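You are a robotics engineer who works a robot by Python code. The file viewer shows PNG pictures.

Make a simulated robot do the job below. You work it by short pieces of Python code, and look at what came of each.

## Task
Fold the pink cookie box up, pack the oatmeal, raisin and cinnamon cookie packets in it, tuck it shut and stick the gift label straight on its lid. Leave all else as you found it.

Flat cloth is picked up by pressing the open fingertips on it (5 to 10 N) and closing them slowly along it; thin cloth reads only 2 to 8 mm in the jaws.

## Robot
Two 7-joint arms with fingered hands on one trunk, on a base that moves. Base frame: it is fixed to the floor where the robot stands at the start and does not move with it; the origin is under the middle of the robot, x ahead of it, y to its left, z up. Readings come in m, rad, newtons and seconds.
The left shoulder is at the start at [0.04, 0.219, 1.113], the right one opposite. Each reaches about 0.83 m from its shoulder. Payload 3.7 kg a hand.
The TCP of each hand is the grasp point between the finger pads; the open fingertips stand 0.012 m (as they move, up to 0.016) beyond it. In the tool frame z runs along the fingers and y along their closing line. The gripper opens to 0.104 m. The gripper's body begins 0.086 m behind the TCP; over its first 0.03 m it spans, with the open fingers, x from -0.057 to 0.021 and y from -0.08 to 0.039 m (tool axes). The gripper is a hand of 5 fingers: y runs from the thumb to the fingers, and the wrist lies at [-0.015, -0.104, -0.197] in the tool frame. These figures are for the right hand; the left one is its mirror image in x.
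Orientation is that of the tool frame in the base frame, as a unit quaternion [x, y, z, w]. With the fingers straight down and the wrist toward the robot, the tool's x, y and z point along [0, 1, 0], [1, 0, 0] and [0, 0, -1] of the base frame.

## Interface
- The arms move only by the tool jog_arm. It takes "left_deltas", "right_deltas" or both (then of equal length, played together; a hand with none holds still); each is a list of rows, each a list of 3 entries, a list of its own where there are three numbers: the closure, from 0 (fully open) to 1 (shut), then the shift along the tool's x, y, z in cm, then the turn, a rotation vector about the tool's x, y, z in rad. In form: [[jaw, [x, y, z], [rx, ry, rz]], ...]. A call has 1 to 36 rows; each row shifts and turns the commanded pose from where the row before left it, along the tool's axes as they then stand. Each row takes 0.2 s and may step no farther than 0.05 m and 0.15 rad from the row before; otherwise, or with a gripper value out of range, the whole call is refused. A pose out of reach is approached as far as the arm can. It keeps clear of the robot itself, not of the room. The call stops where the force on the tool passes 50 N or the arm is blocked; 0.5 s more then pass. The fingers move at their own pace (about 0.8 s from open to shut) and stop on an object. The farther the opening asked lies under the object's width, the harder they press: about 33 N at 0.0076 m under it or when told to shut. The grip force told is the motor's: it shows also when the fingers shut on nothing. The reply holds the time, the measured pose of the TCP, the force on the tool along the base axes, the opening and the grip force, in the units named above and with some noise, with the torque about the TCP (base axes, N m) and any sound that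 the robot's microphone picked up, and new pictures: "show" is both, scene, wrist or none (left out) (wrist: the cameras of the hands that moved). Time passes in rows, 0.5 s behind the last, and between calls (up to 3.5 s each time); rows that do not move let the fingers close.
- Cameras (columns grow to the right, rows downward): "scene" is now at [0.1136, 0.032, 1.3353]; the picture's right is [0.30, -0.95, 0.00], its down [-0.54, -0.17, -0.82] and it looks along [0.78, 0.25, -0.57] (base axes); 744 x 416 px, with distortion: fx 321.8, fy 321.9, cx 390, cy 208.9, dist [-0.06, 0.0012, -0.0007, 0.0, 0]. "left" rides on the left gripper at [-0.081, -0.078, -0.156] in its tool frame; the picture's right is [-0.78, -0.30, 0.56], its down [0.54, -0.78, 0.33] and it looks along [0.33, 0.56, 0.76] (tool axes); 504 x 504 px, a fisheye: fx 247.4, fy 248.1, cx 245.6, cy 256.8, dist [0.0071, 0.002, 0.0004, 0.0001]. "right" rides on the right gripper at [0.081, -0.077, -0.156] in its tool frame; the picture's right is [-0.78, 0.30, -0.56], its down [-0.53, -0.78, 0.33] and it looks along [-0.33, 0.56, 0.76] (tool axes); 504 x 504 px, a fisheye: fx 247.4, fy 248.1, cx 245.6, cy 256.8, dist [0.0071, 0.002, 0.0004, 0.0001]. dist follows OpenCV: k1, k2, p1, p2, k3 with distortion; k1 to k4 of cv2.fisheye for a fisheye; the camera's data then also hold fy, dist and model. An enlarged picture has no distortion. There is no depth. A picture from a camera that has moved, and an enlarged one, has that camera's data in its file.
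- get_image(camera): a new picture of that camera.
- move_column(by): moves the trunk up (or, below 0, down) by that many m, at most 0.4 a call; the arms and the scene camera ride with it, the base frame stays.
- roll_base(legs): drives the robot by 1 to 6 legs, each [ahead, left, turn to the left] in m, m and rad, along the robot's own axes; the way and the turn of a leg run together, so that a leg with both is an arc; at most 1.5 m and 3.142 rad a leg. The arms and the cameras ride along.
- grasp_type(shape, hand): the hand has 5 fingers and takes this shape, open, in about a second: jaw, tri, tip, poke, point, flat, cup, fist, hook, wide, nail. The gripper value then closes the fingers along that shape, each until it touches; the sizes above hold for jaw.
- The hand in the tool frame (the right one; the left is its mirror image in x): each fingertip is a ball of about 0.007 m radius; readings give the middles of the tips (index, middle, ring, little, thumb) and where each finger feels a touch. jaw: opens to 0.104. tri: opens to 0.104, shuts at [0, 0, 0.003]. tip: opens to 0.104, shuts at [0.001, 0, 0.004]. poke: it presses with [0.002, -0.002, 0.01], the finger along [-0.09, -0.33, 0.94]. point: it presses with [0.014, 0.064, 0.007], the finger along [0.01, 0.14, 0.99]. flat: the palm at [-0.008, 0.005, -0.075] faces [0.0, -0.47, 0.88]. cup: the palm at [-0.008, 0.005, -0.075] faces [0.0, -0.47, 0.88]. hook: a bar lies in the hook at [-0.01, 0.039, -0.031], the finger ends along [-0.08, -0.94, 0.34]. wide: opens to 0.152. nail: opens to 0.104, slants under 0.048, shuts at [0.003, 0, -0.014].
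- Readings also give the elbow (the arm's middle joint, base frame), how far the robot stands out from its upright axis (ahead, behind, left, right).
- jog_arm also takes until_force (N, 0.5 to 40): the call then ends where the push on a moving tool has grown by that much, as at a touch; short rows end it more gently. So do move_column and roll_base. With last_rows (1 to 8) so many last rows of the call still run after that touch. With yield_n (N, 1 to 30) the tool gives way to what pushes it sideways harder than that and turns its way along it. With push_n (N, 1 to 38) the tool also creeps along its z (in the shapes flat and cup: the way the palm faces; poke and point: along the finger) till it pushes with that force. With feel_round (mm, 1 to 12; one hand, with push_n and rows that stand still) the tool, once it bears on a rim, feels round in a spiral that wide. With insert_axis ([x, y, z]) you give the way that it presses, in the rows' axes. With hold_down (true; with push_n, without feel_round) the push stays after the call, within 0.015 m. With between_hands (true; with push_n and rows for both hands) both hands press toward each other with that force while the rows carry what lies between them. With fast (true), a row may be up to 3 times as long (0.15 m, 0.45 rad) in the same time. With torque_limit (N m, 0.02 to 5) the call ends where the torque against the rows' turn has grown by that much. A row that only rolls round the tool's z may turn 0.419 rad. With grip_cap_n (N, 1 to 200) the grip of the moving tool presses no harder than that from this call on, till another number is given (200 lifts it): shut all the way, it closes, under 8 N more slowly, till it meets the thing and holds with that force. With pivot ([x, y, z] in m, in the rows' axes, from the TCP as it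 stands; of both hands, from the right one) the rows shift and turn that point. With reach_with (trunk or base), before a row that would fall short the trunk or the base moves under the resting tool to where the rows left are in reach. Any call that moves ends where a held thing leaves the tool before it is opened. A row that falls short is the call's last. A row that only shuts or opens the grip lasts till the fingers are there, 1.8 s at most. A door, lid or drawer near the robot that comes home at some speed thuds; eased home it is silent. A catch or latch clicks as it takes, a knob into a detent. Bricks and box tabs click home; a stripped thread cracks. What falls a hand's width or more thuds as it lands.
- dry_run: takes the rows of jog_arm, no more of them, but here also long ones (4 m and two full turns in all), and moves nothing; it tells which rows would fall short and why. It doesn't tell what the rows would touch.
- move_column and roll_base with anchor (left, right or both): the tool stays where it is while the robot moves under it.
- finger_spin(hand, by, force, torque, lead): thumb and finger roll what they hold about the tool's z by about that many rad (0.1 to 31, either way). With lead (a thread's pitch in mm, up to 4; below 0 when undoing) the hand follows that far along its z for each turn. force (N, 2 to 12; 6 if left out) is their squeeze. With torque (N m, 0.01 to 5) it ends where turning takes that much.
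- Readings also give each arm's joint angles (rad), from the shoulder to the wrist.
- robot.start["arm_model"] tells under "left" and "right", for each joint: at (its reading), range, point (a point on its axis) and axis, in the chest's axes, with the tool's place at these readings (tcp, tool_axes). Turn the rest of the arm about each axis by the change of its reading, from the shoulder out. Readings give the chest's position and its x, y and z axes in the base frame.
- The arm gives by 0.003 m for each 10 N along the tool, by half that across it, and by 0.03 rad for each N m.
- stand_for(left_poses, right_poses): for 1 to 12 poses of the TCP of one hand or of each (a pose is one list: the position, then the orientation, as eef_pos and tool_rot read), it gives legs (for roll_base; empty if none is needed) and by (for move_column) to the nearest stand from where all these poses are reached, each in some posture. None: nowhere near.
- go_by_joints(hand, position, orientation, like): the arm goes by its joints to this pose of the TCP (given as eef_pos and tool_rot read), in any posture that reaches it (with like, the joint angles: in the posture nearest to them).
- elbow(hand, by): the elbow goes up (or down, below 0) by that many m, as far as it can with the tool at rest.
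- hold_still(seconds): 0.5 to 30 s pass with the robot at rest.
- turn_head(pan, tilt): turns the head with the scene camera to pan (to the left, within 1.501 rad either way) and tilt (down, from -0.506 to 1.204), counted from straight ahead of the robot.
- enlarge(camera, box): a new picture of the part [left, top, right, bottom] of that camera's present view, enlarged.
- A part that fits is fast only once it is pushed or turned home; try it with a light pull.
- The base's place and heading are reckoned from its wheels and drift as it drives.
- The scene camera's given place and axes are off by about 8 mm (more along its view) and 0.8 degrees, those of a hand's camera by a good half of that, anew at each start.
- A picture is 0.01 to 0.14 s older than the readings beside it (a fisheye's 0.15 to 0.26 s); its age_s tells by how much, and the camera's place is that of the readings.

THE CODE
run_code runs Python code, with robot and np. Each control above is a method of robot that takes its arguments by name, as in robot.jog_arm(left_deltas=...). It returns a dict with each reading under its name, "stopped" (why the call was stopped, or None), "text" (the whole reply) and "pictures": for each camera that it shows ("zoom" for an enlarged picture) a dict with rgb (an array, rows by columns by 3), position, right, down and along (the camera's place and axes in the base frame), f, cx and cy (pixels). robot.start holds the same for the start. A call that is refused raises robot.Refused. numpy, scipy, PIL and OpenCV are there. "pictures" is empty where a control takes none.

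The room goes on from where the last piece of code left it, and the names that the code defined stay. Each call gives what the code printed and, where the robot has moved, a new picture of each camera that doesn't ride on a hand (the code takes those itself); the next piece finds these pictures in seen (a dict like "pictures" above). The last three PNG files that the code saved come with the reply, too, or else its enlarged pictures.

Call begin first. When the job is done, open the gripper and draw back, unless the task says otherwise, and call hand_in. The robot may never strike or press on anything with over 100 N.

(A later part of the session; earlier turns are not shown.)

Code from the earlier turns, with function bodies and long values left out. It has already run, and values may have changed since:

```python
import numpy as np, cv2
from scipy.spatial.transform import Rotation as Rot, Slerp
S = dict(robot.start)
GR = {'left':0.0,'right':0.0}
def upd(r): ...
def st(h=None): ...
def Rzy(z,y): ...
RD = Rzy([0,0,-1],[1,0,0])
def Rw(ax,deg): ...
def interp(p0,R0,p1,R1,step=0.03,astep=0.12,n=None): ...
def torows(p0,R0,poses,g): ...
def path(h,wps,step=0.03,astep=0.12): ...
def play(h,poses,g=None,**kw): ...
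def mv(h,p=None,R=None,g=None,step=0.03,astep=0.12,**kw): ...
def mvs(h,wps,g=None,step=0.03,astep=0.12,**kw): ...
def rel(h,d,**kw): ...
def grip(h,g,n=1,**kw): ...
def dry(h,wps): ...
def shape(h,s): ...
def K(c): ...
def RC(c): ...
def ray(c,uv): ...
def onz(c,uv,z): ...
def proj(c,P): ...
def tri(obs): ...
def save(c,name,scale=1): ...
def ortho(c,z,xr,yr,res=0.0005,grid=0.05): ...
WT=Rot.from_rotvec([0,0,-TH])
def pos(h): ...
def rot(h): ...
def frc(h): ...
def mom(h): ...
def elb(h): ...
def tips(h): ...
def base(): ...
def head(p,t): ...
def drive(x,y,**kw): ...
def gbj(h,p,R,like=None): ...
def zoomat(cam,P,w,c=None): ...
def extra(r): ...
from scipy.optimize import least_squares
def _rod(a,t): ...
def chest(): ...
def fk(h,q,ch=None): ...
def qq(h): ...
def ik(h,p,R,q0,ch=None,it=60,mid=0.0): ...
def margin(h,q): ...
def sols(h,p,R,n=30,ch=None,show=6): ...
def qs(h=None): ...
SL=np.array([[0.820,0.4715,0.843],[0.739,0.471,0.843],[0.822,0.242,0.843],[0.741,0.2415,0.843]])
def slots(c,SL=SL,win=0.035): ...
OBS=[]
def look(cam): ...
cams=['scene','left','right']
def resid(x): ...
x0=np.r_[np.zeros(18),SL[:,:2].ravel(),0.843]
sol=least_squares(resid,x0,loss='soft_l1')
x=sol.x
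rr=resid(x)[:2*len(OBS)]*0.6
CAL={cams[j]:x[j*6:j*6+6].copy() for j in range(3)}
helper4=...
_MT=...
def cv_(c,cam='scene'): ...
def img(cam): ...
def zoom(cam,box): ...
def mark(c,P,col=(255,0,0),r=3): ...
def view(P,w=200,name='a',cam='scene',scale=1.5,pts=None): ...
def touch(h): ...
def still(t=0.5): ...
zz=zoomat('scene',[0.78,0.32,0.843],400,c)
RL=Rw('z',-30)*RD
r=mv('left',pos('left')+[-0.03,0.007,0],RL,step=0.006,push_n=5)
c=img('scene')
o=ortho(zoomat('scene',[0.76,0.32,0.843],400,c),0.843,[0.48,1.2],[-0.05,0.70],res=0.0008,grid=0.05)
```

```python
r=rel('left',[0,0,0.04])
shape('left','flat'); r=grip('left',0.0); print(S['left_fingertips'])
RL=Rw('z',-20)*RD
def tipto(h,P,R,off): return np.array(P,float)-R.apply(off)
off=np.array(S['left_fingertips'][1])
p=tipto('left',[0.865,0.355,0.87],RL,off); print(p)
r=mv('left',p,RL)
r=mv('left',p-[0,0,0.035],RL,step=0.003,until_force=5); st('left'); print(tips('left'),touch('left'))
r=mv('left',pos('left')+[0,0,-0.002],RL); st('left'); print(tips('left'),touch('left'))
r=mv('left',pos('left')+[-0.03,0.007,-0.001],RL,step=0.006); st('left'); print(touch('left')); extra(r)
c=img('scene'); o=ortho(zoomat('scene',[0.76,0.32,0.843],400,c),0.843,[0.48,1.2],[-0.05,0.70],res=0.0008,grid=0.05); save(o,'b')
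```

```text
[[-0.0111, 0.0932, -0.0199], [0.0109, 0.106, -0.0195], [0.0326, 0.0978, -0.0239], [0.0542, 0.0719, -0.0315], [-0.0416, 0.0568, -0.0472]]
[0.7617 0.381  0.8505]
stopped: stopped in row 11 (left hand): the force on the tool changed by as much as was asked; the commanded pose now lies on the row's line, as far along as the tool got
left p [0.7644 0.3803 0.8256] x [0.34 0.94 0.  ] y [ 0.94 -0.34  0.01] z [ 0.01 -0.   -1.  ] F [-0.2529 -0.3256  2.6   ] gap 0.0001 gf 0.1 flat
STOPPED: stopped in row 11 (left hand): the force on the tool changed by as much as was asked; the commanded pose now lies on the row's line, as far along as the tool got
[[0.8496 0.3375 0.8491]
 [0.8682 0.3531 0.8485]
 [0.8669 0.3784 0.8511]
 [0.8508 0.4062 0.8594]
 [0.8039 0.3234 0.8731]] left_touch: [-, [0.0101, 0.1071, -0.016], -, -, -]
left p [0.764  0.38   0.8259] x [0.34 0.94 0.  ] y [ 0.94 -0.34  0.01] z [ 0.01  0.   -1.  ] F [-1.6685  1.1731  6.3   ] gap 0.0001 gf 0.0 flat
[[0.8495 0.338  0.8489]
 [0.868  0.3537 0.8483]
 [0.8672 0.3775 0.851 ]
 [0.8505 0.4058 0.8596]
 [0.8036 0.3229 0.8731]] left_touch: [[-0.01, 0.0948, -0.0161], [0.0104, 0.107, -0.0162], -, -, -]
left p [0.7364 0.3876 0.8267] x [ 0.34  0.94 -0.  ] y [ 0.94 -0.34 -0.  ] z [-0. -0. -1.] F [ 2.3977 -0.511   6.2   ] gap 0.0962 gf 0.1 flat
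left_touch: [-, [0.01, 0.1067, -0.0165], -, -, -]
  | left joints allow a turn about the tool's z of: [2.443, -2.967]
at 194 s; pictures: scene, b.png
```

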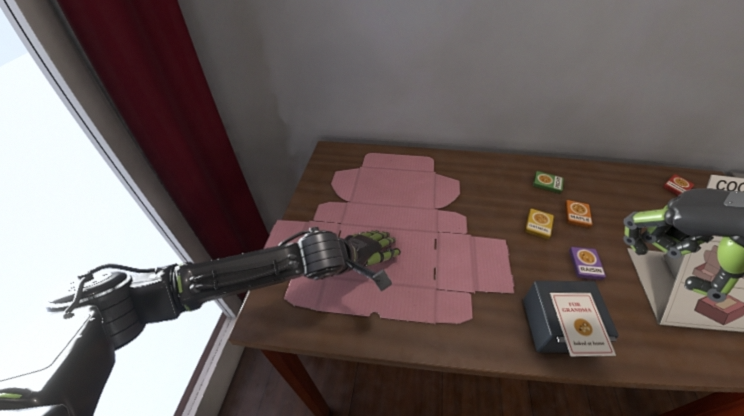

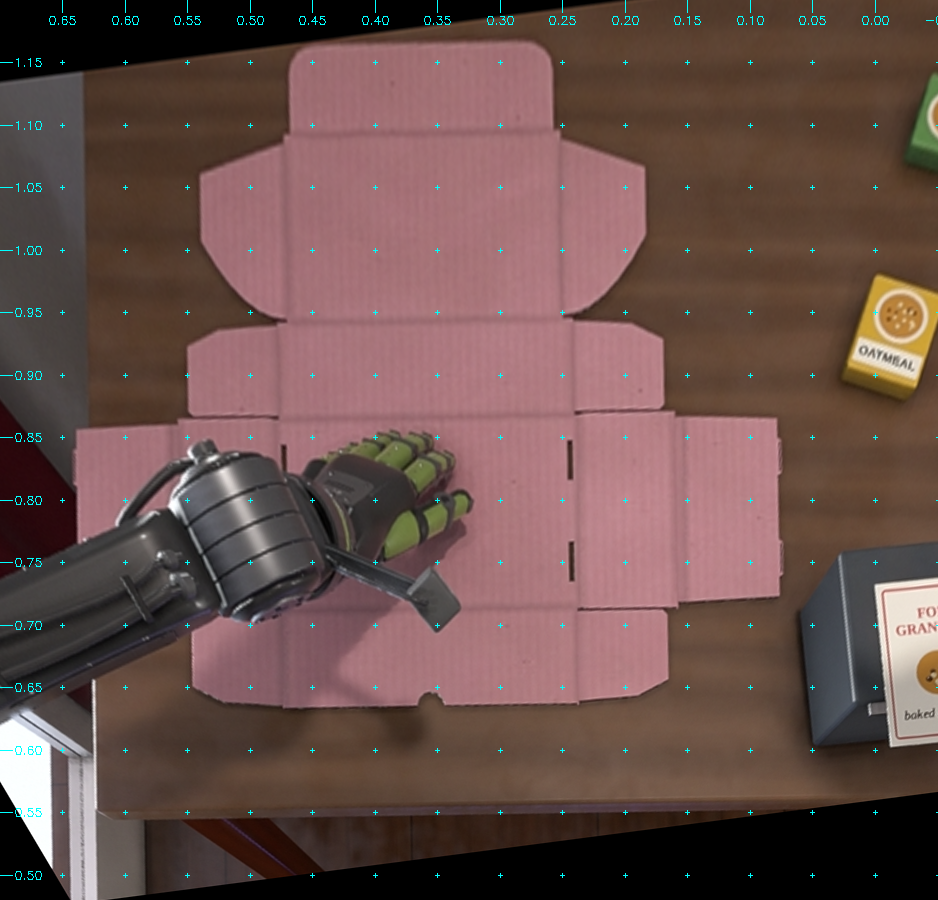

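```python
r=rel('left',[0,0,0.06])
shape('left','poke'); grip('left',0.0)
RLs=Rw('z',-80)*RD
print(dry('left',[([0.795,0.43,0.92],RLs),([0.795,0.43,0.853],RLs)]))
r=mvs('left',[([0.795,0.43,0.92],RLs),([0.795,0.43,0.862],RLs)])
r=grip('left',0.0,n=6,push_n=8,hold_down=True); st('left'); extra(r); qs('left')
grip('right',0.55)
RR=Rw('y',-4)*RD
print(RR.as_matrix())
p=np.array([0.636-0.006-0.008+0.030,0.30,0.87])
print(dry('right',[(p+[0,0,0.1],RR),(p-[0,0,0.035],RR)]))
r=mvs('right',[(p+[0,0,0.1],RR),(p,RR)]); st('right'); qs('right'); print(tips('right'))
c=img('right'); save(c,'a',2)
```

```text
every row is in reach
left fingertips at the last pose, as now bent (base frame): [[0.552, 0.713, 0.847], [0.559, 0.723, 0.897], [0.571, 0.734, 0.905], [0.58, 0.742, 0.911], [0.546, 0.713, 0.891]]
left p [0.7956 0.4322 0.8541] x [ 0.99  0.17 -0.01] y [ 0.17 -0.99  0.01] z [-0.01 -0.01 -1.  ] F [-1.6385 -2.2283  8.8   ] gap 0.0 gf 0.1 poke
  | left joints allow a turn about the tool's z of: [0.524, -3.491]
left [ 1.066  0.527 -1.236  1.042  1.766 -1.073 -1.15 ] elbow [0.5245 0.6514 1.1063]
[[ 0.      0.9976  0.0698]
 [ 1.      0.      0.    ]
 [ 0.      0.0698 -0.9976]]
every row is in reach
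right fingertips at the last pose, as now bent (base frame): [[0.502, 0.551, 0.85], [0.473, 0.527, 0.88], [0.476, 0.511, 0.888], [0.479, 0.5, 0.895], [0.446, 0.526, 0.845]]
right p [0.6504 0.3004 0.8683] x [ 0.  1. -0.] y [ 1.   -0.    0.07] z [ 0.07 -0.   -1.  ] F [-0.4063  0.0699 -0.8   ] gap 0.0446 gf 0.0 nail
right [ 1.117  0.293 -1.733  1.955  0.353 -1.62   1.763] elbow [ 0.5659 -0.0005  1.0971]
[[0.679  0.301  0.8848]
 [0.643  0.2914 0.9144]
 [0.6401 0.2757 0.9226]
 [0.6383 0.2649 0.9289]
 [0.6191 0.3018 0.8805]]
at 206 s; pictures: scene, a.png
```

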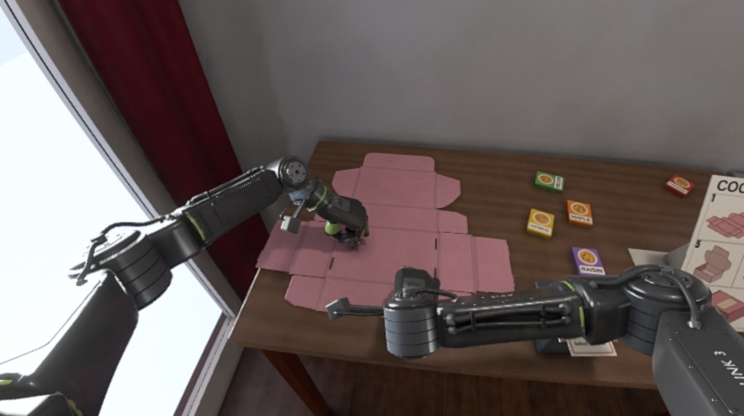

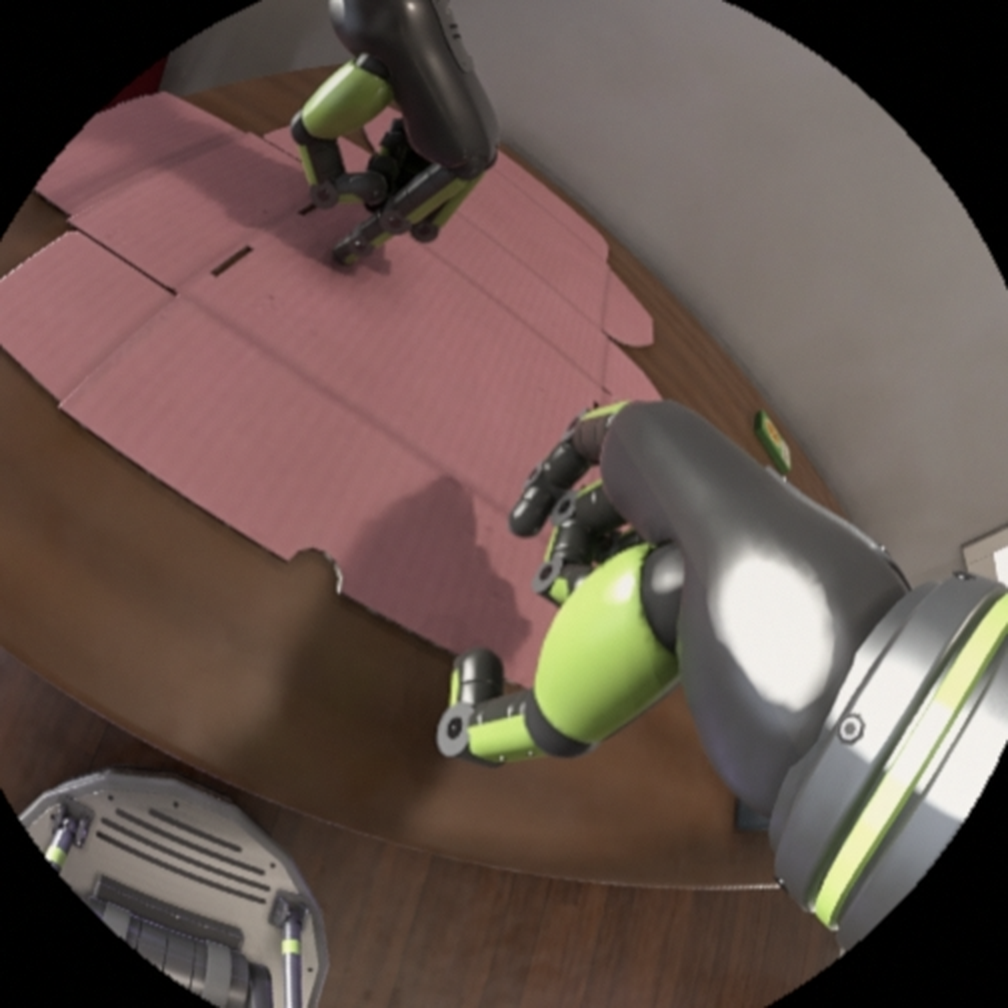

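```python
RR=Rw('y',-2)*RD
r=mv('right',[0.650,0.30,0.845],RR)
r=mv('right',[0.650,0.30,0.82],RR,step=0.002,until_force=3); st('right'); print(tips('right')[[0,4]],touch('right'))
r=grip('right',0.55,n=4,push_n=3); st('right'); print(tips('right')[[0,4]],touch('right'))
for i in range(4):
    r=mv('right',pos('right')+[0.004,0,0],RR,step=0.002,push_n=3); print(pos('right'),frc('right'),tips('right')[4],touch('right'),frc('left'))
z=view(tips('right')[4],130,'a','right')
z=view(tips('right')[4],200,'b','left')
```

```text
stopped: stopped in row 9 (right hand): the force on the tool changed by as much as was asked; the commanded pose now lies on the row's line, as far along as the tool got
right p [0.6499 0.3018 0.8344] x [0. 1. 0.] y [ 1.   -0.    0.04] z [ 0.04  0.   -1.  ] F [-0.175   0.8422  0.7   ] gap 0.0478 gf 0.1 nail
STOPPED: stopped in row 9 (right hand): the force on the tool changed by as much as was asked; the commanded pose now lies on the row's line, as far along as the tool got
[[0.6808 0.3027 0.8499]
 [0.6168 0.3019 0.8467]] right_touch: [[0.0038, 0.028, -0.0062], -, -, -, -]
right p [0.6506 0.3029 0.8357] x [-0.  1.  0.] y [1.   0.   0.04] z [ 0.04  0.   -1.  ] F [0.0296 0.3148 1.2   ] gap 0.0479 gf 0.1 nail
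[[0.6815 0.304  0.8511]
 [0.6175 0.3028 0.8481]] right_touch: [[0.0051, 0.0281, -0.0072], -, -, -, -]
[0.6548 0.3021 0.8351] [-1.6953 -0.1266  3.7   ] [0.6217 0.302  0.8474] right_touch: [[0.0049, 0.0259, -0.0066], -, -, -, -] [-1.6817 -1.3349  8.5   ]
[0.6581 0.3017 0.8352] [-1.4639  0.6457  2.9   ] [0.6251 0.3019 0.8477] right_touch: [[0.0044, 0.0281, -0.0057], -, -, -, -] [ 1.7224 -2.2898  3.9   ]
[0.6622 0.3022 0.8366] [-1.1679  0.0779  3.2   ] [0.6291 0.3022 0.8489] right_touch: [[0.004, 0.0283, -0.0061], -, -, -, -] [-0.0052 -1.7464  7.2   ]
[0.6655 0.3023 0.8362] [-3.8856 -1.1279  5.    ] [0.633  0.3026 0.8492] right_touch: [[0.0043, 0.0265, -0.0063], -, -, -, [-0.0015, -0.026, -0.0058]] [ 0.0136 -1.2082  7.3   ]
at 214 s; pictures: scene, a.png, b.png
```

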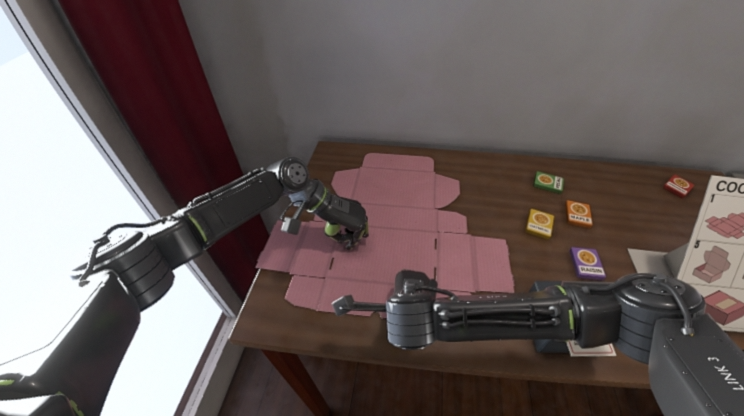

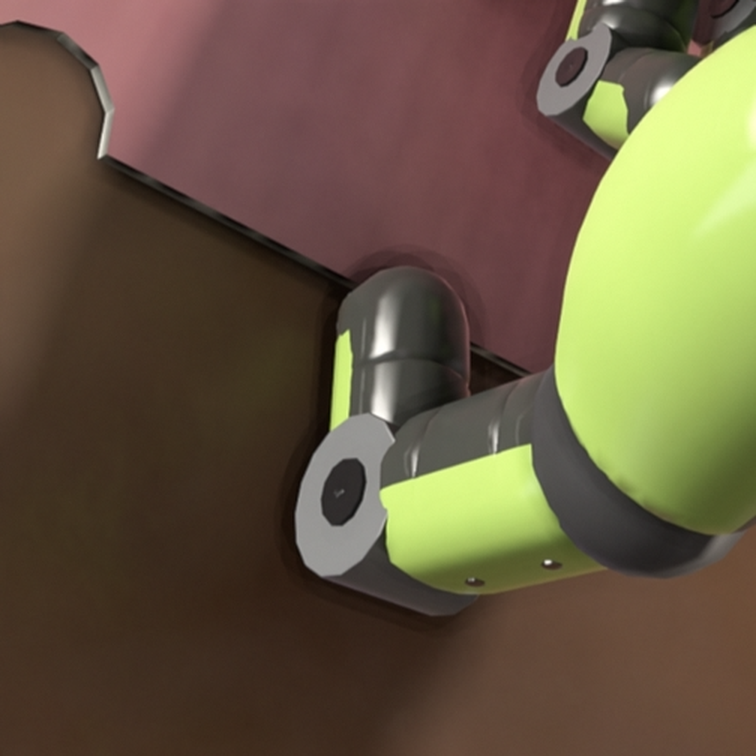

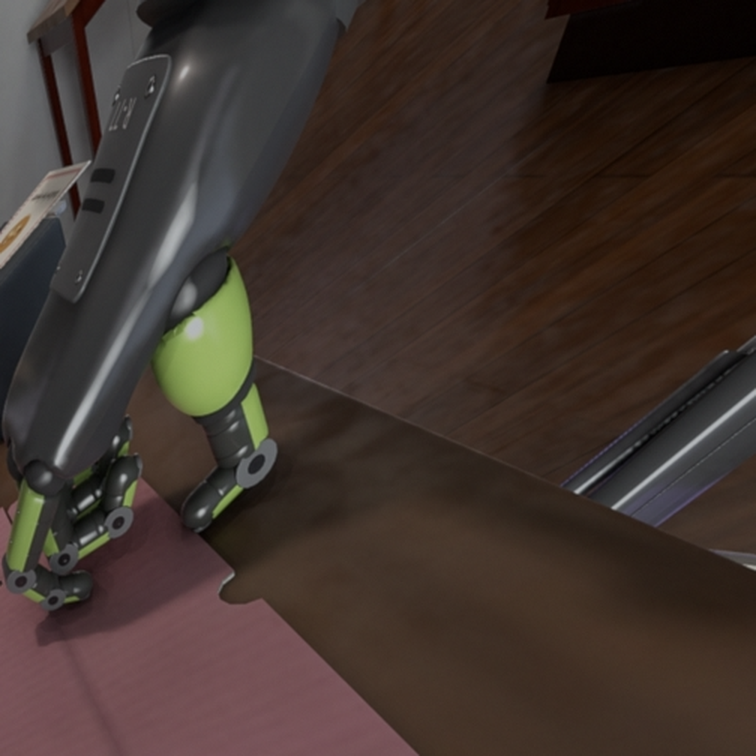

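```python
def jog(h,d,n=1,g=None,**kw):
    g=GR[h] if g is None else g; GR[h]=g
    dd=[float(v) for v in rot(h).inv().apply(np.array(d,float))*100/n]
    r=upd(robot.jog_arm(**{h+'_deltas':[[g,dd,[0,0,0]]]*n},**kw))
    if r['stopped']: print('stopped:',r['stopped'][:90])
    return r
def rep(h,i=None):
    T=tips(h); print(h,'p',pos(h),'F',frc(h).round(1),'tip',T[[0,4]].round(4).tolist() if i is None else T[i],touch(h).replace('_touch',''))
TH_OFF=np.array([0.001,-0.032,-0.0135])
r=jog('right',[-0.008,0,0.008],2)
RR=Rw('y',-12)*RD
r=mv('right',tipto('right',[0.624,0.30,0.854],RR,TH_OFF),RR); rep('right')
r=jog('right',[0,0,-0.014],7,until_force=3); rep('right')
r=jog('right',[0,0,0],3,push_n=3); rep('right')
for i in range(4):
    r=jog('right',[0.003,0,0],3,push_n=3); rep('right')
z=view(tips('right')[4],100,'a','right')
z=view(tips('right')[4],90,'b','left')
```

```text
right p [0.657  0.2982 0.8464] F [0.3 0.3 0.2] tip [[0.6845, 0.2996, 0.8661], [0.6237, 0.2995, 0.8538]] 
stopped: stopped in row 6 (right hand): the force on the tool changed by as much as was asked; the 
right p [0.6566 0.2987 0.8404] F [-0.2 -0.5 -0.1] tip [[0.6841, 0.3002, 0.8601], [0.6233, 0.3, 0.8478]] 
right p [0.6573 0.2979 0.8408] F [-0.5 -0.4  3.7] tip [[0.6849, 0.2994, 0.8603], [0.6244, 0.299, 0.8491]] right: [-, -, -, -, [-0.0028, -0.0337, -0.0075]]
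right p [0.6591 0.298  0.8401] F [-1.6 -0.3  2.8] tip [[0.6866, 0.2995, 0.8597], [0.6262, 0.2992, 0.8484]] right: [-, -, -, -, [-0.0036, -0.0343, -0.0072]]
right p [0.6626 0.2976 0.8398] F [-1.1  0.7  2.4] tip [[0.6901, 0.2991, 0.8594], [0.6296, 0.2988, 0.8481]] right: [-, -, -, -, [-0.0029, -0.0344, -0.0076]]
right p [0.6651 0.2986 0.8395] F [-2.2 -1.1  3.9] tip [[0.6927, 0.3001, 0.859], [0.6322, 0.2992, 0.8474]] right: [-, -, -, -, [-0.0039, -0.0328, -0.0073]]
right p [0.6688 0.2974 0.8401] F [-3.3 -1.1  3.1] tip [[0.6964, 0.2989, 0.8596], [0.6349, 0.2985, 0.8483]] right: [-, -, -, -, [-0.0032, -0.0309, -0.0062]]
at 224 s; pictures: scene, a.png, b.png
```

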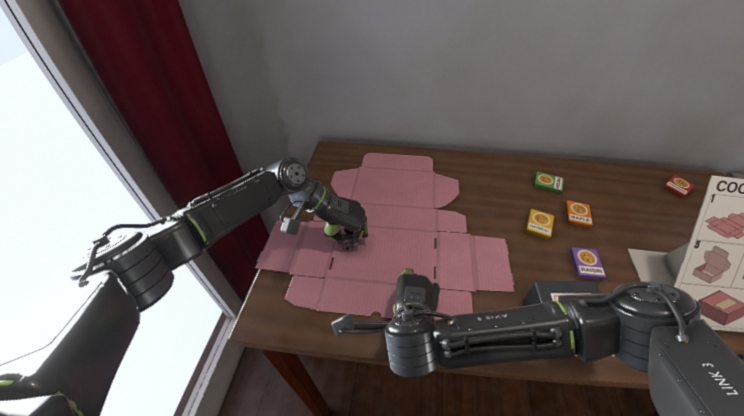

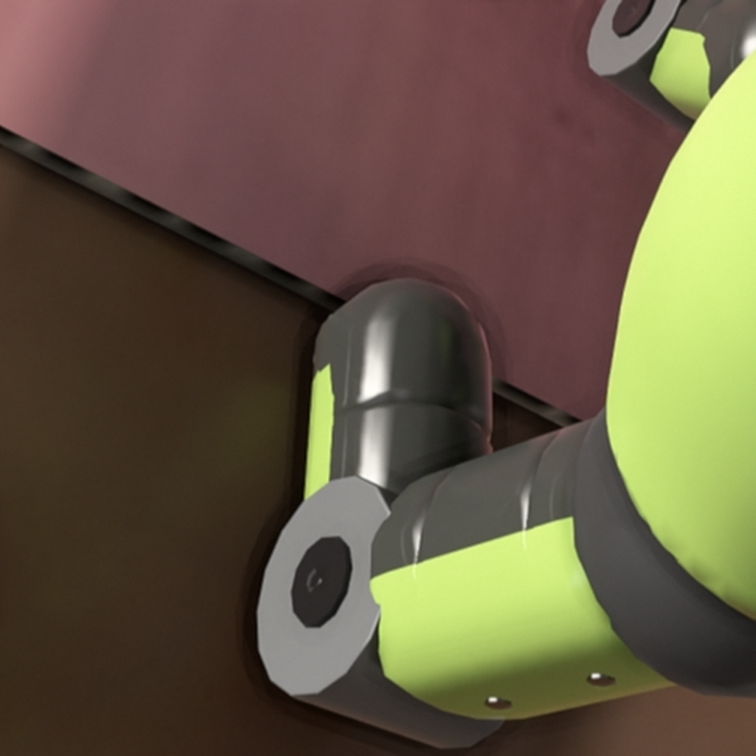

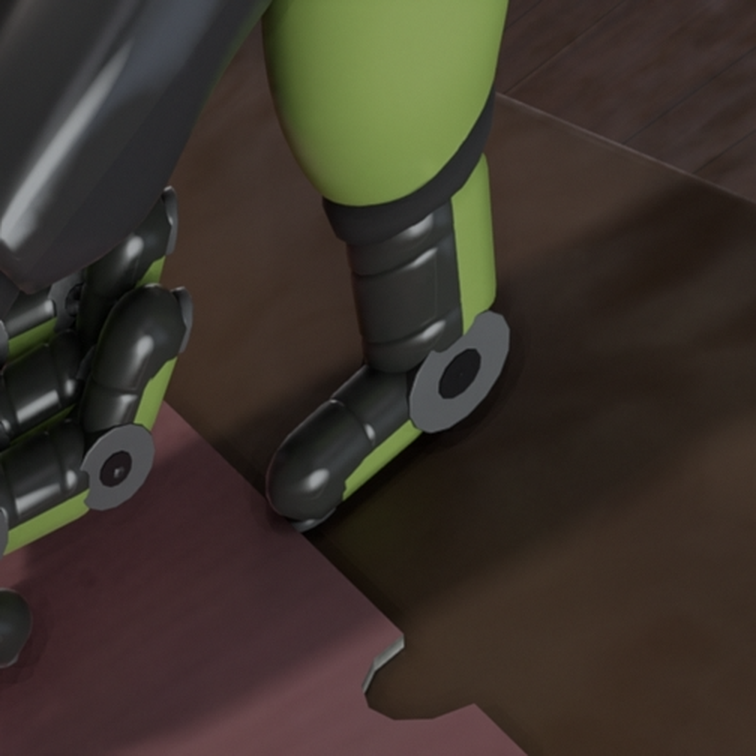

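```python
r=jog('right',[0.002,0,0],3,push_n=3); rep('right')
r=jog('right',[0.001,0,0.006],3); rep('right')
z=view(tips('right')[4],90,'a','left')
r=jog('right',[0.001,0,0.008],3); rep('right')
z=view(tips('right')[4],90,'b','left')
```

```text
right p [0.6693 0.298  0.8403] F [-4.9 -1.   1.7] tip [[0.6968, 0.2995, 0.8598], [0.6359, 0.2998, 0.849]] right: [-, -, -, -, [-0.0021, -0.0284, -0.0059]]
right p [0.6706 0.2978 0.8434] F [-3.1 -0.8 -1. ] tip [[0.6982, 0.2993, 0.863], [0.637, 0.2984, 0.8509]] right: [-, -, -, -, [-0.0023, -0.026, -0.0063]]
right p [0.6744 0.2982 0.8521] F [-0.   0.9  0.2] tip [[0.7019, 0.2997, 0.8717], [0.6399, 0.2985, 0.861]]
at 227 s; pictures: scene, a.png, b.png
```

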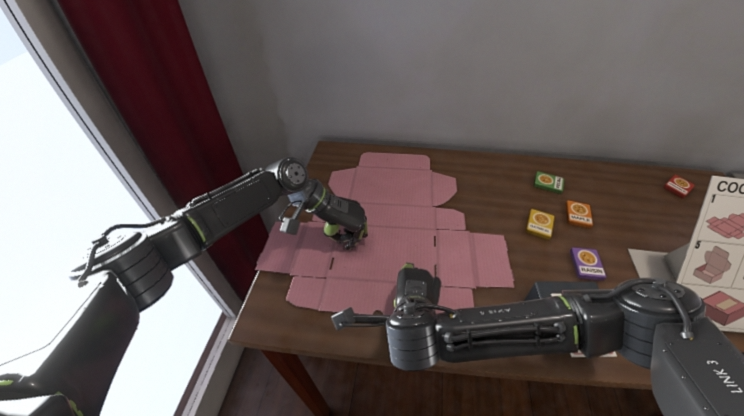

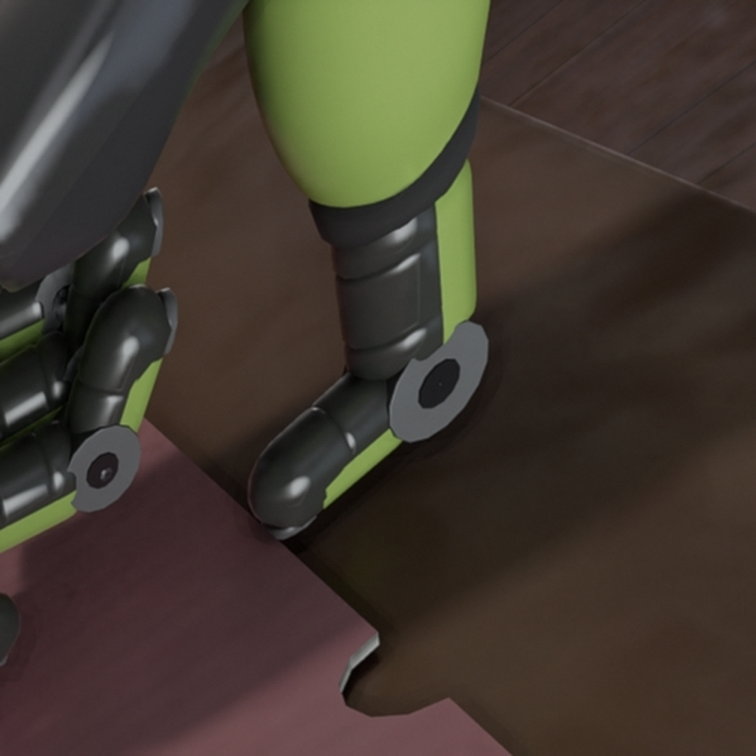

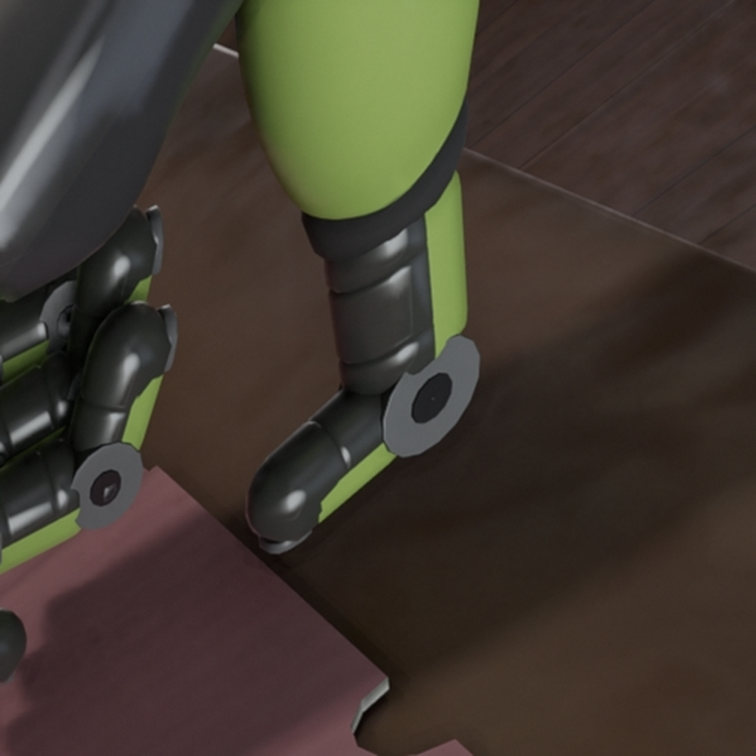

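```python
r=jog('right',[-0.01,0,0.06],3)
r=jog('left',[0,0,0.06],3)
r=mv('left',[0.78,0.60,0.98],Rw('z',-10)*RD)
r=mv('right',[0.76,0.10,1.02],Rw('z',10)*RD)
shape('left','nail'); grip('left',0.55)
c=img('scene'); o=ortho(zoomat('scene',[0.76,0.32,0.843],400,c),0.843,[0.48,1.2],[-0.05,0.70],res=0.0008,grid=0.05); save(o,'b')
qs()
```

```text
left [ 1.201  1.096 -1.257  1.742  1.108 -0.997  0.504] elbow [0.4217 0.7789 1.1786]
right [ 1.45   0.955 -1.457  1.983  0.995 -1.206  0.96 ] elbow [ 0.4889 -0.1777  1.2132]
at 238 s; pictures: scene, b.png
```

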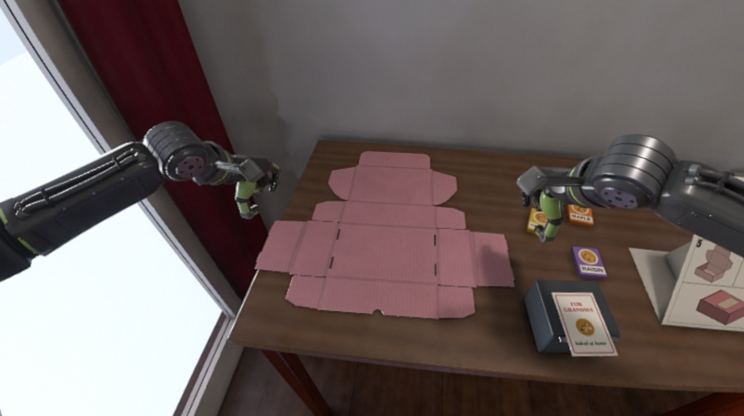

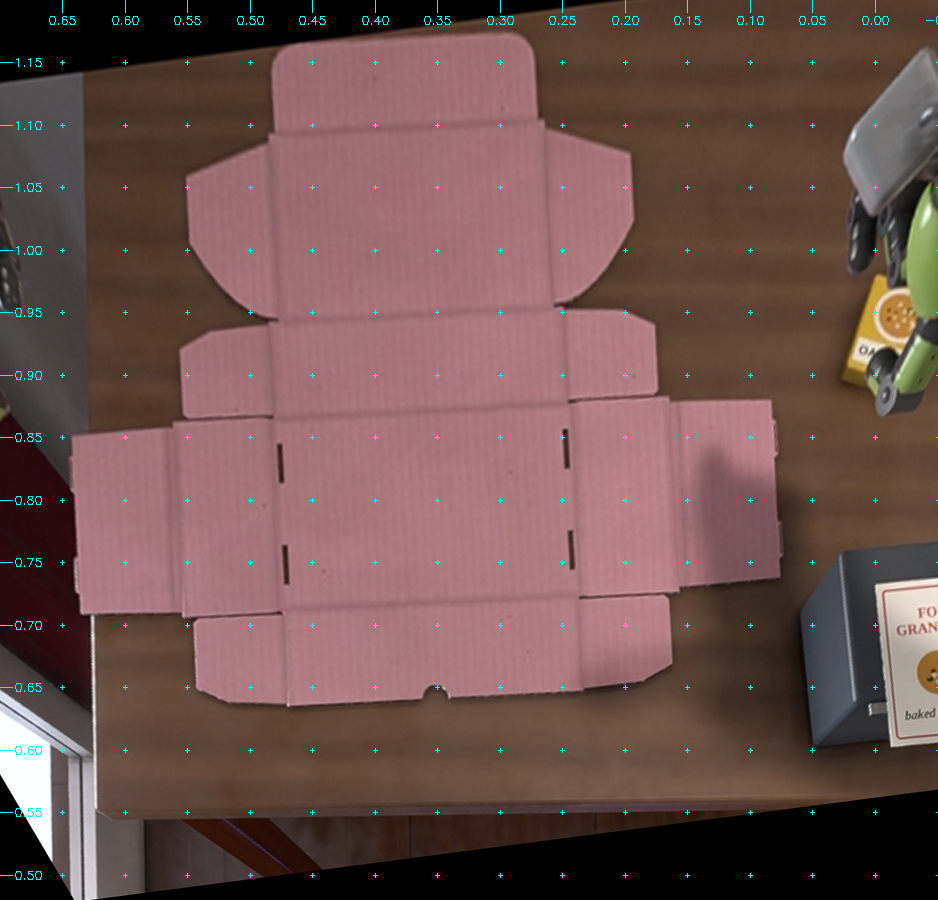

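```python
def play2(PL,PR,gl=None,gr=None,**kw):
    n=max(len(PL),len(PR)); PL=PL+[PL[-1]]*(n-len(PL)); PR=PR+[PR[-1]]*(n-len(PR))
    L=torows(pos('left'),rot('left'),PL,GR['left'] if gl is None else gl); R_=torows(pos('right'),rot('right'),PR,GR['right'] if gr is None else gr)
    GR['left']=L[-1][0]; GR['right']=R_[-1][0]
    for i in range(0,n,36):
        r=upd(robot.jog_arm(left_deltas=L[i:i+36],right_deltas=R_[i:i+36],**kw))
        if r['stopped']: print('stopped:',r['stopped'][:120]); break
    return r
def jog2(dl,dr,n,**kw):
    return play2(interp(pos('left'),rot('left'),pos('left')+dl,rot('left'),n=n),interp(pos('right'),rot('right'),pos('right')+dr,rot('right'),n=n),**kw)
IX={'right':np.array([0.001,0.030,-0.0145]),'left':np.array([-0.001,0.030,-0.0145])}
RB=Rw('y',9)*RD
for h,P in (('right',[0.897,0.135,0.862]),('left',[0.873,0.59,0.862])):
    p=tipto(h,P,RB,IX[h]); print(dry(h,[(p+[0,0,0.05],RB),(p,RB),(p-[0.13,0,0.015],RB)]).split('\n')[0])
    r=mvs(h,[(p+[0,0,0.05],RB),(p,RB)]); rep(h)
    r=jog(h,[0,0,-0.02],10,until_force=3); rep(h)
    r=jog(h,[0,0,0],3,push_n=2); rep(h); print(tips(h))
qs()
```

```text
every row is in reach
right p [0.8651 0.1357 0.8496] F [-0.7 -0.3 -0.4] tip [[0.8978, 0.1374, 0.8584], [0.8359, 0.1359, 0.8699]] 
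stopped: stopped in row 9 (right hand): the force on the tool changed by as much as was asked; the 
right p [0.8661 0.1355 0.8373] F [-0.1 -0.4  1.9] tip [[0.8976, 0.1369, 0.8467], [0.8368, 0.1357, 0.8575]] right: [[0.0044, 0.0267, -0.0061], -, -, -, -]
right p [0.8661 0.1355 0.8374] F [-1.6  0.5  1.9] tip [[0.8976, 0.1369, 0.8468], [0.8368, 0.1357, 0.8576]] right: [[0.0034, 0.027, -0.0062], -, -, -, -]
[[0.8976 0.1369 0.8468]
 [0.8703 0.1265 0.8845]
 [0.8679 0.1108 0.8927]
 [0.8675 0.0997 0.8994]
 [0.8368 0.1357 0.8576]]
every row is in reach
left p [0.84   0.5884 0.8527] F [ 0.1 -0.8  0.2] tip [[0.8729, 0.5874, 0.8612], [0.8111, 0.5868, 0.873]] 
stopped: stopped in row 10 (left hand): the force on the tool changed by as much as was asked; the 
left p [0.8419 0.5905 0.837 ] F [-1.2  0.3  3.9] tip [[0.8727, 0.5896, 0.8462], [0.813, 0.5888, 0.8572]] left: [[-0.0049, 0.0265, -0.0073], -, -, -, -]
left p [0.8414 0.5893 0.8386] F [-1.  -0.7  3. ] tip [[0.8742, 0.5881, 0.8469], [0.8124, 0.5877, 0.8588]] left: [[-0.0043, 0.028, -0.0057], -, -, -, -]
[[0.8742 0.5881 0.8469]
 [0.8443 0.5982 0.8856]
 [0.8424 0.6141 0.8945]
 [0.8435 0.6248 0.9013]
 [0.8124 0.5877 0.8588]]
left [ 1.098  0.721 -1.344  1.164  1.038 -0.904  0.52 ] elbow [0.4996 0.7042 1.119 ]
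right [ 1.218  0.457 -1.56   1.133  0.946 -0.96   0.895] elbow [ 0.5638 -0.0535  1.1311]
at 250 s; pictures: scene
```

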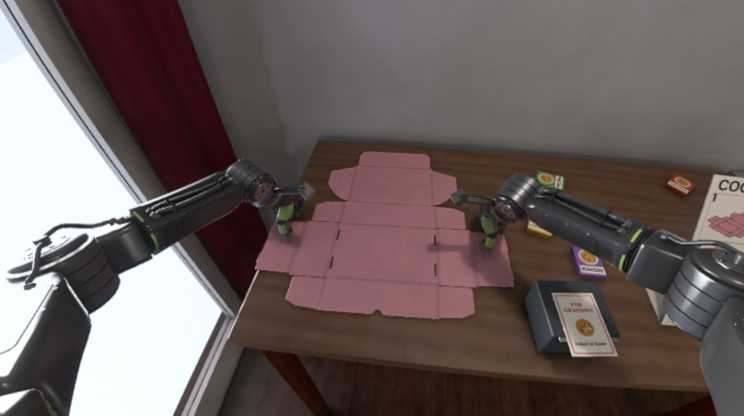

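```python
r=jog2(np.array([-0.045,0.004,0]),np.array([-0.068,0.004,0]),14); rep('left'); rep('right')
c=img('scene'); o=ortho(zoomat('scene',[0.74,0.32,0.843],420,c),0.843,[0.48,1.2],[-0.05,0.70],res=0.0008,grid=0.05); save(o,'b')
z=view(tips('right')[0],90,'a','right')
```

```text
left p [0.796  0.5942 0.839 ] F [ 1.6 -0.4  1.8] tip [[0.8277, 0.5932, 0.8476], [0.7671, 0.5926, 0.8593]] left: [[-0.0039, 0.027, -0.0059], -, -, -, -]
right p [0.7984 0.1385 0.8387] F [ 2.  -0.6  3. ] tip [[0.8309, 0.1396, 0.8487], [0.7691, 0.1387, 0.8589]] right: [[0.0035, 0.0262, -0.0078], -, -, -, -]
at 254 s; pictures: scene, b.png, a.png
```

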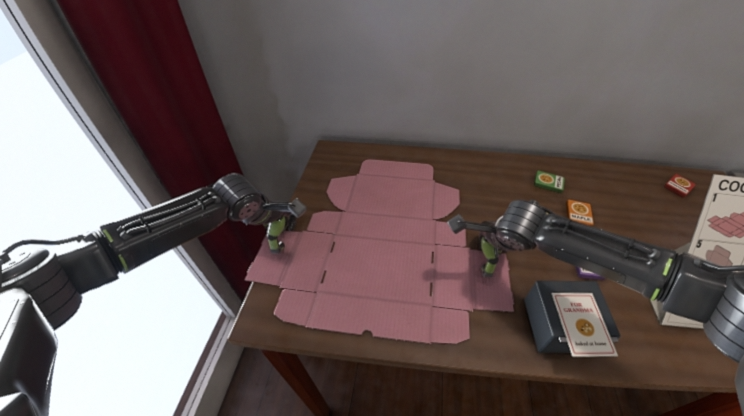

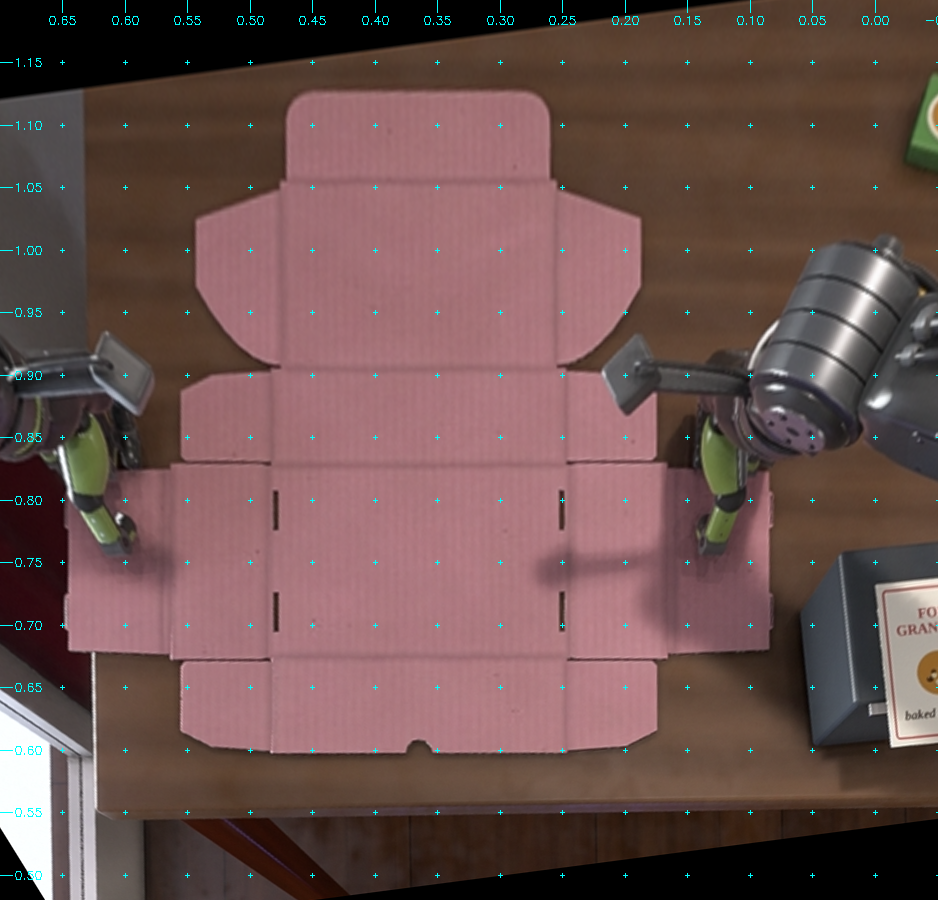

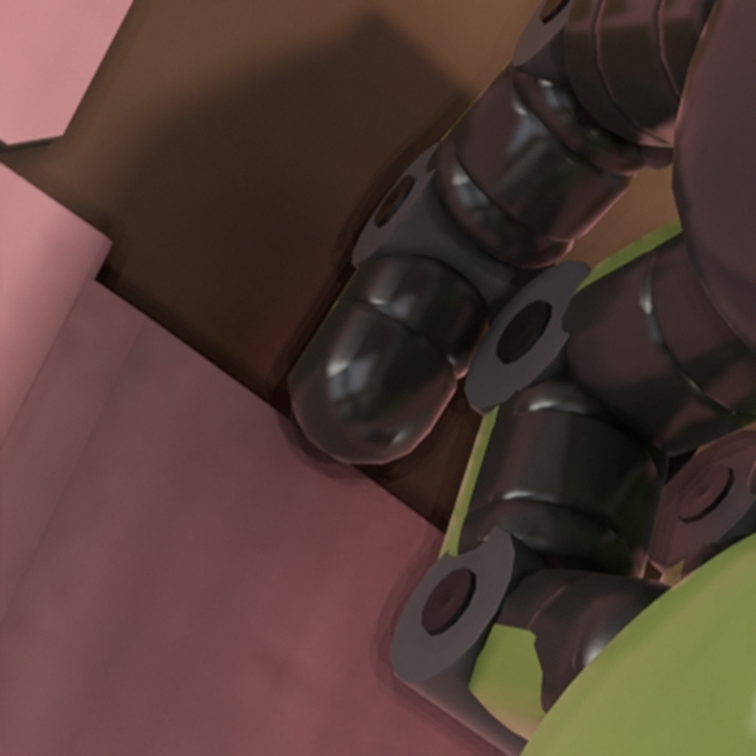

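```python
r=jog2(np.array([-0.070,0.002,0]),np.array([-0.070,0.002,0]),16); rep('left'); rep('right')
r=jog2(np.array([0.006,0,0.0]),np.array([0.006,0,0.0]),2)
r=jog2(np.array([0.0,0,0.08]),np.array([0.0,0,0.08]),4)
r=mv('right',[0.70,0.08,1.03],Rw('z',10)*RD)
def top(name='b',P=[0.70,0.36,0.843],xr=[0.45,1.12],yr=[0.0,0.74],res=0.0008,w=460,z=0.843):
    zz=zoomat('scene',P,w); save(ortho(zz,z,xr,yr,res=res,grid=0.05),name); return zz
top()
```

```text
left p [0.7282 0.596  0.8383] F [1.1 0.7 2.9] tip [[0.7602, 0.5953, 0.847], [0.6992, 0.5944, 0.8585]] left: [[-0.004, 0.0267, -0.0049], -, -, -, -]
right p [0.7285 0.1404 0.8388] F [1.8 0.4 2.5] tip [[0.7608, 0.1413, 0.8481], [0.6992, 0.1405, 0.859]] right: [[0.0039, 0.027, -0.0061], -, -, -, -]
at 261 s; pictures: scene, b.png
```

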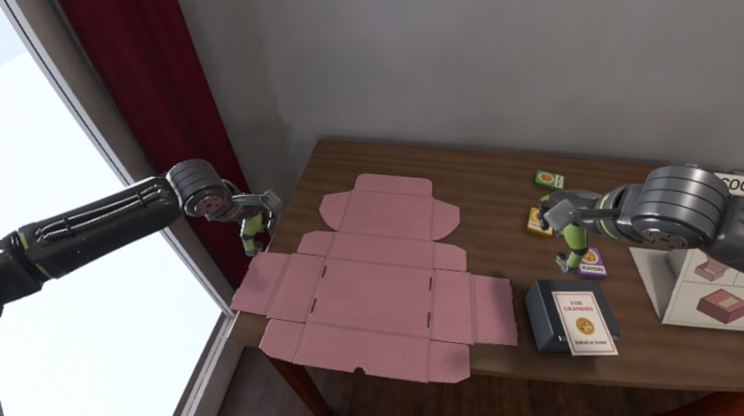

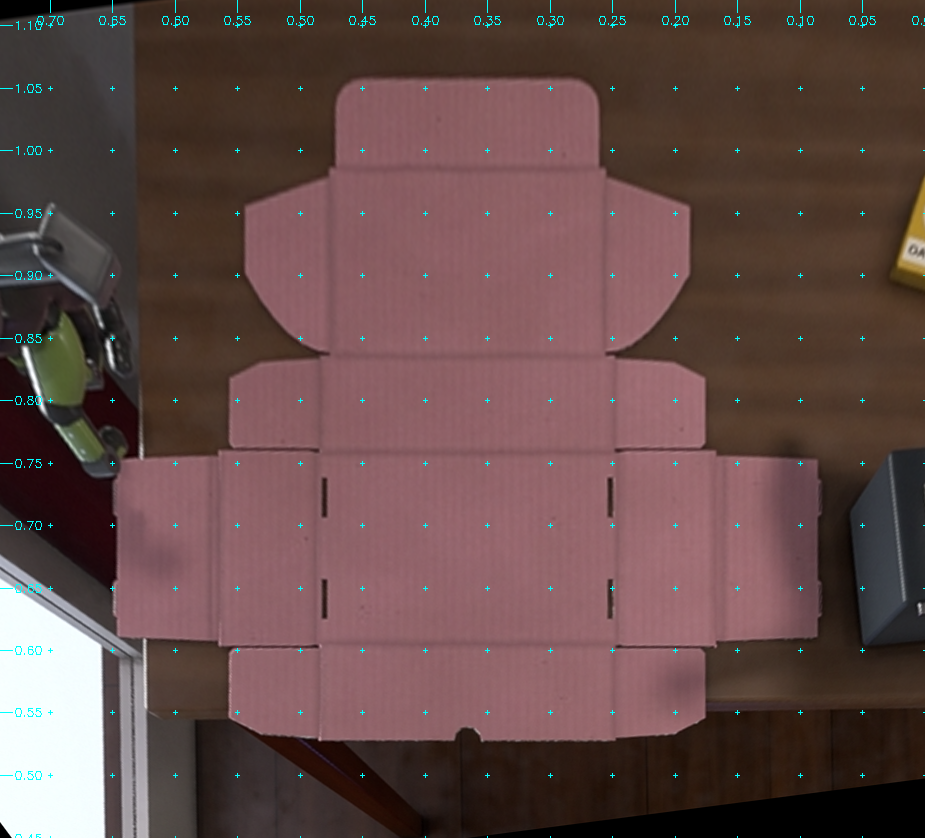

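```python
for yaw in (0,25,40):
    R=Rw('z',yaw)*Rw('y',-28)*RD
    p=tipto('right',[0.51,0.32,0.828],R,TH_OFF)
    print(yaw,dry('right',[([0.60,0.2,1.0],R),(p+[0,0,0.1],R),(p,R)]).split('\n')[0]); sols('right',p,R,n=12,show=2)
```

```text
0 right hand would fall short: row 1, 2, 3 (row 1: joint 4 at its end (1 is at the shoulder); short by 0.082 m and 0.279 rad; another posture of the arm reaches the last pose; with reach_with the robot looks for a place from which the rows are in reach)
[-0.2   0.12 -1.12  1.97 -1.16 -1.26  1.18] m 0.52 elbow [0.23 0.04 0.92]
25 right hand would fall short: row 1, 2, 3 (row 1: joint 4 at its end (1 is at the shoulder); short by 0.077 m and 0.262 rad; another posture of the arm reaches the last pose; with reach_with the robot looks for a place from which the rows are in reach)
[ 0.05  0.4  -1.27  2.1  -0.79 -1.06  1.09] m 0.42 elbow [ 0.31 -0.04  0.93]
[-0.42  0.12 -0.79  2.1  -0.71 -0.66  0.54] m 0.42 elbow [0.17 0.04 0.93]
40 right hand would fall short: row 1, 2, 3 (row 1: joint 4 at its end (1 is at the shoulder); short by 0.057 m and 0.244 rad; another posture of the arm reaches the last pose; with reach_with the robot looks for a place from which the rows are in reach)
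[ 0.2   0.52 -1.34  2.13 -0.58 -0.86  1.02] m 0.39 elbow [ 0.35 -0.08  0.95]
[-0.39  0.17 -0.69  2.13 -0.13 -0.59  0.01] m 0.39 elbow [0.18 0.02 0.93]
at 261 s; pictures: scene
```

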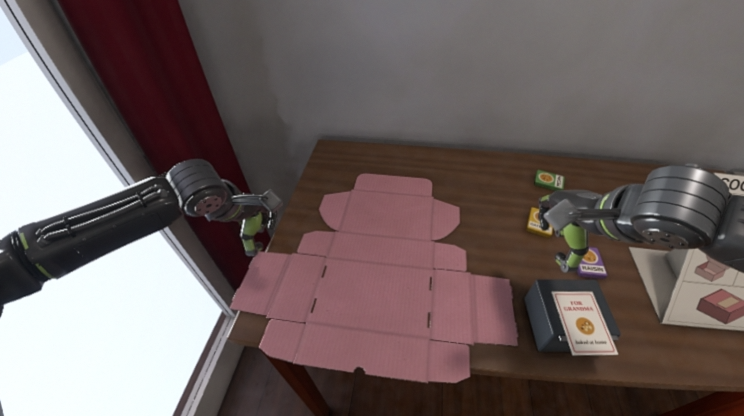

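```python
r=jog('left',[0,0,0.06],3)
r=drive(0.15,0.30)
BX=np.array([0.682,0.366,0.0])
SLB=np.array([[0.0405,0.1143],[-0.0405,0.1143],[0.0405,-0.1143],[-0.0405,-0.1143]])
def B(p,bx=None):
    bx=BX if bx is None else bx; p=np.array(p,float)
    return Rot.from_rotvec([0,0,bx[2]]).apply(p)+[bx[0],bx[1],0.843]
def BR(R): return Rot.from_rotvec([0,0,BX[2]])*R
def fit2d(A,Q):
    A=np.array(A,float);Q=np.array(Q,float); a=A-A.mean(0); q=Q-Q.mean(0)
    t=np.arctan2((a[:,0]*q[:,1]-a[:,1]*q[:,0]).sum(),(a*q).sum()); Rm=np.array([[np.cos(t),-np.sin(t)],[np.sin(t),np.cos(t)]])
    o=Q.mean(0)-Rm@A.mean(0); return np.array([o[0],o[1],t]), np.abs(A@Rm.T+o-Q).max()
def locate(cam='scene'):
    global BX
    P=B(np.c_[SLB,np.zeros(4)]); c=img(cam); uv=proj(c,P); A=[];Q=[]
    for pair in ([0,1],[2,3]):
        w=max(80,np.linalg.norm(uv[pair[0]]-uv[pair[1]])*(3.2 if cam=='scene' else 1.9))
        z=zoomat(cam,P[pair].mean(0),w,c)
        for i,(u,q) in slots(z,P).items():
            if i in pair: A.append(SLB[i]); Q.append(q[:2])
    if len(A)>=2:
        BX,e=fit2d(A,Q); print('box',BX[:2],'yaw %.1f'%np.degrees(BX[2]),'n',len(A),'err %.4f'%e)
    else: print('slots not found',Q)
head(0.1,0.8); locate(); top(); st()
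for yaw in (0,25,40):
    R=Rw('z',yaw)*Rw('y',-28)*RD
    p=tipto('right',[0.51,0.32,0.828],R,TH_OFF)
    print(yaw,dry('right',[([0.60,0.25,0.98],R),(p+[0,0,0.1],R),(p,R)]).split('\n')[0]); sols('right',p,R,n=12,show=2)
```

```text
base [0.1458 0.2989 0.0266] None
box [0.68   0.3665] yaw 0.0 n 4 err 0.0001
left p [0.6361 0.615  0.9759] x [-0.  1. -0.] y [ 0.99  0.   -0.16] z [-0.16 -0.   -0.99] F [-1.1275  0.1694 -0.2   ] gap 0.0461 gf 0.0 nail
right p [0.6033 0.0997 1.0277] x [-0.17  0.98  0.  ] y [0.98 0.17 0.  ] z [ 0.  0. -1.] F [ 0.2233  0.0108 -0.1   ] gap 0.0475 gf 0.0 nail
0 every row is in reach
[ 0.08  0.18 -1.06  1.88 -0.87 -1.25  1.19] m 0.58 elbow [0.23 0.04 0.92]
[ 1.41 -0.17 -2.51  1.88 -2.82  1.75 -0.52] m 0.04 elbow [0.5  0.15 1.17]
25 every row is in reach
[ 0.32  0.46 -1.25  1.97 -0.54 -0.97  1.17] m 0.54 elbow [ 0.29 -0.04  0.96]
[-0.14  0.15 -0.69  1.97 -0.41 -0.69  0.47] m 0.54 elbow [0.16 0.05 0.92]
40 every row is in reach
[ 0.43  0.56 -1.3   1.96 -0.35 -0.71  1.06] m 0.55 elbow [ 0.32 -0.07  0.98]
[ 0.07  0.39 -0.85  1.96 -0.09 -0.62  0.43] m 0.55 elbow [ 0.23 -0.02  0.94]
at 265 s; pictures: scene, b.png
```

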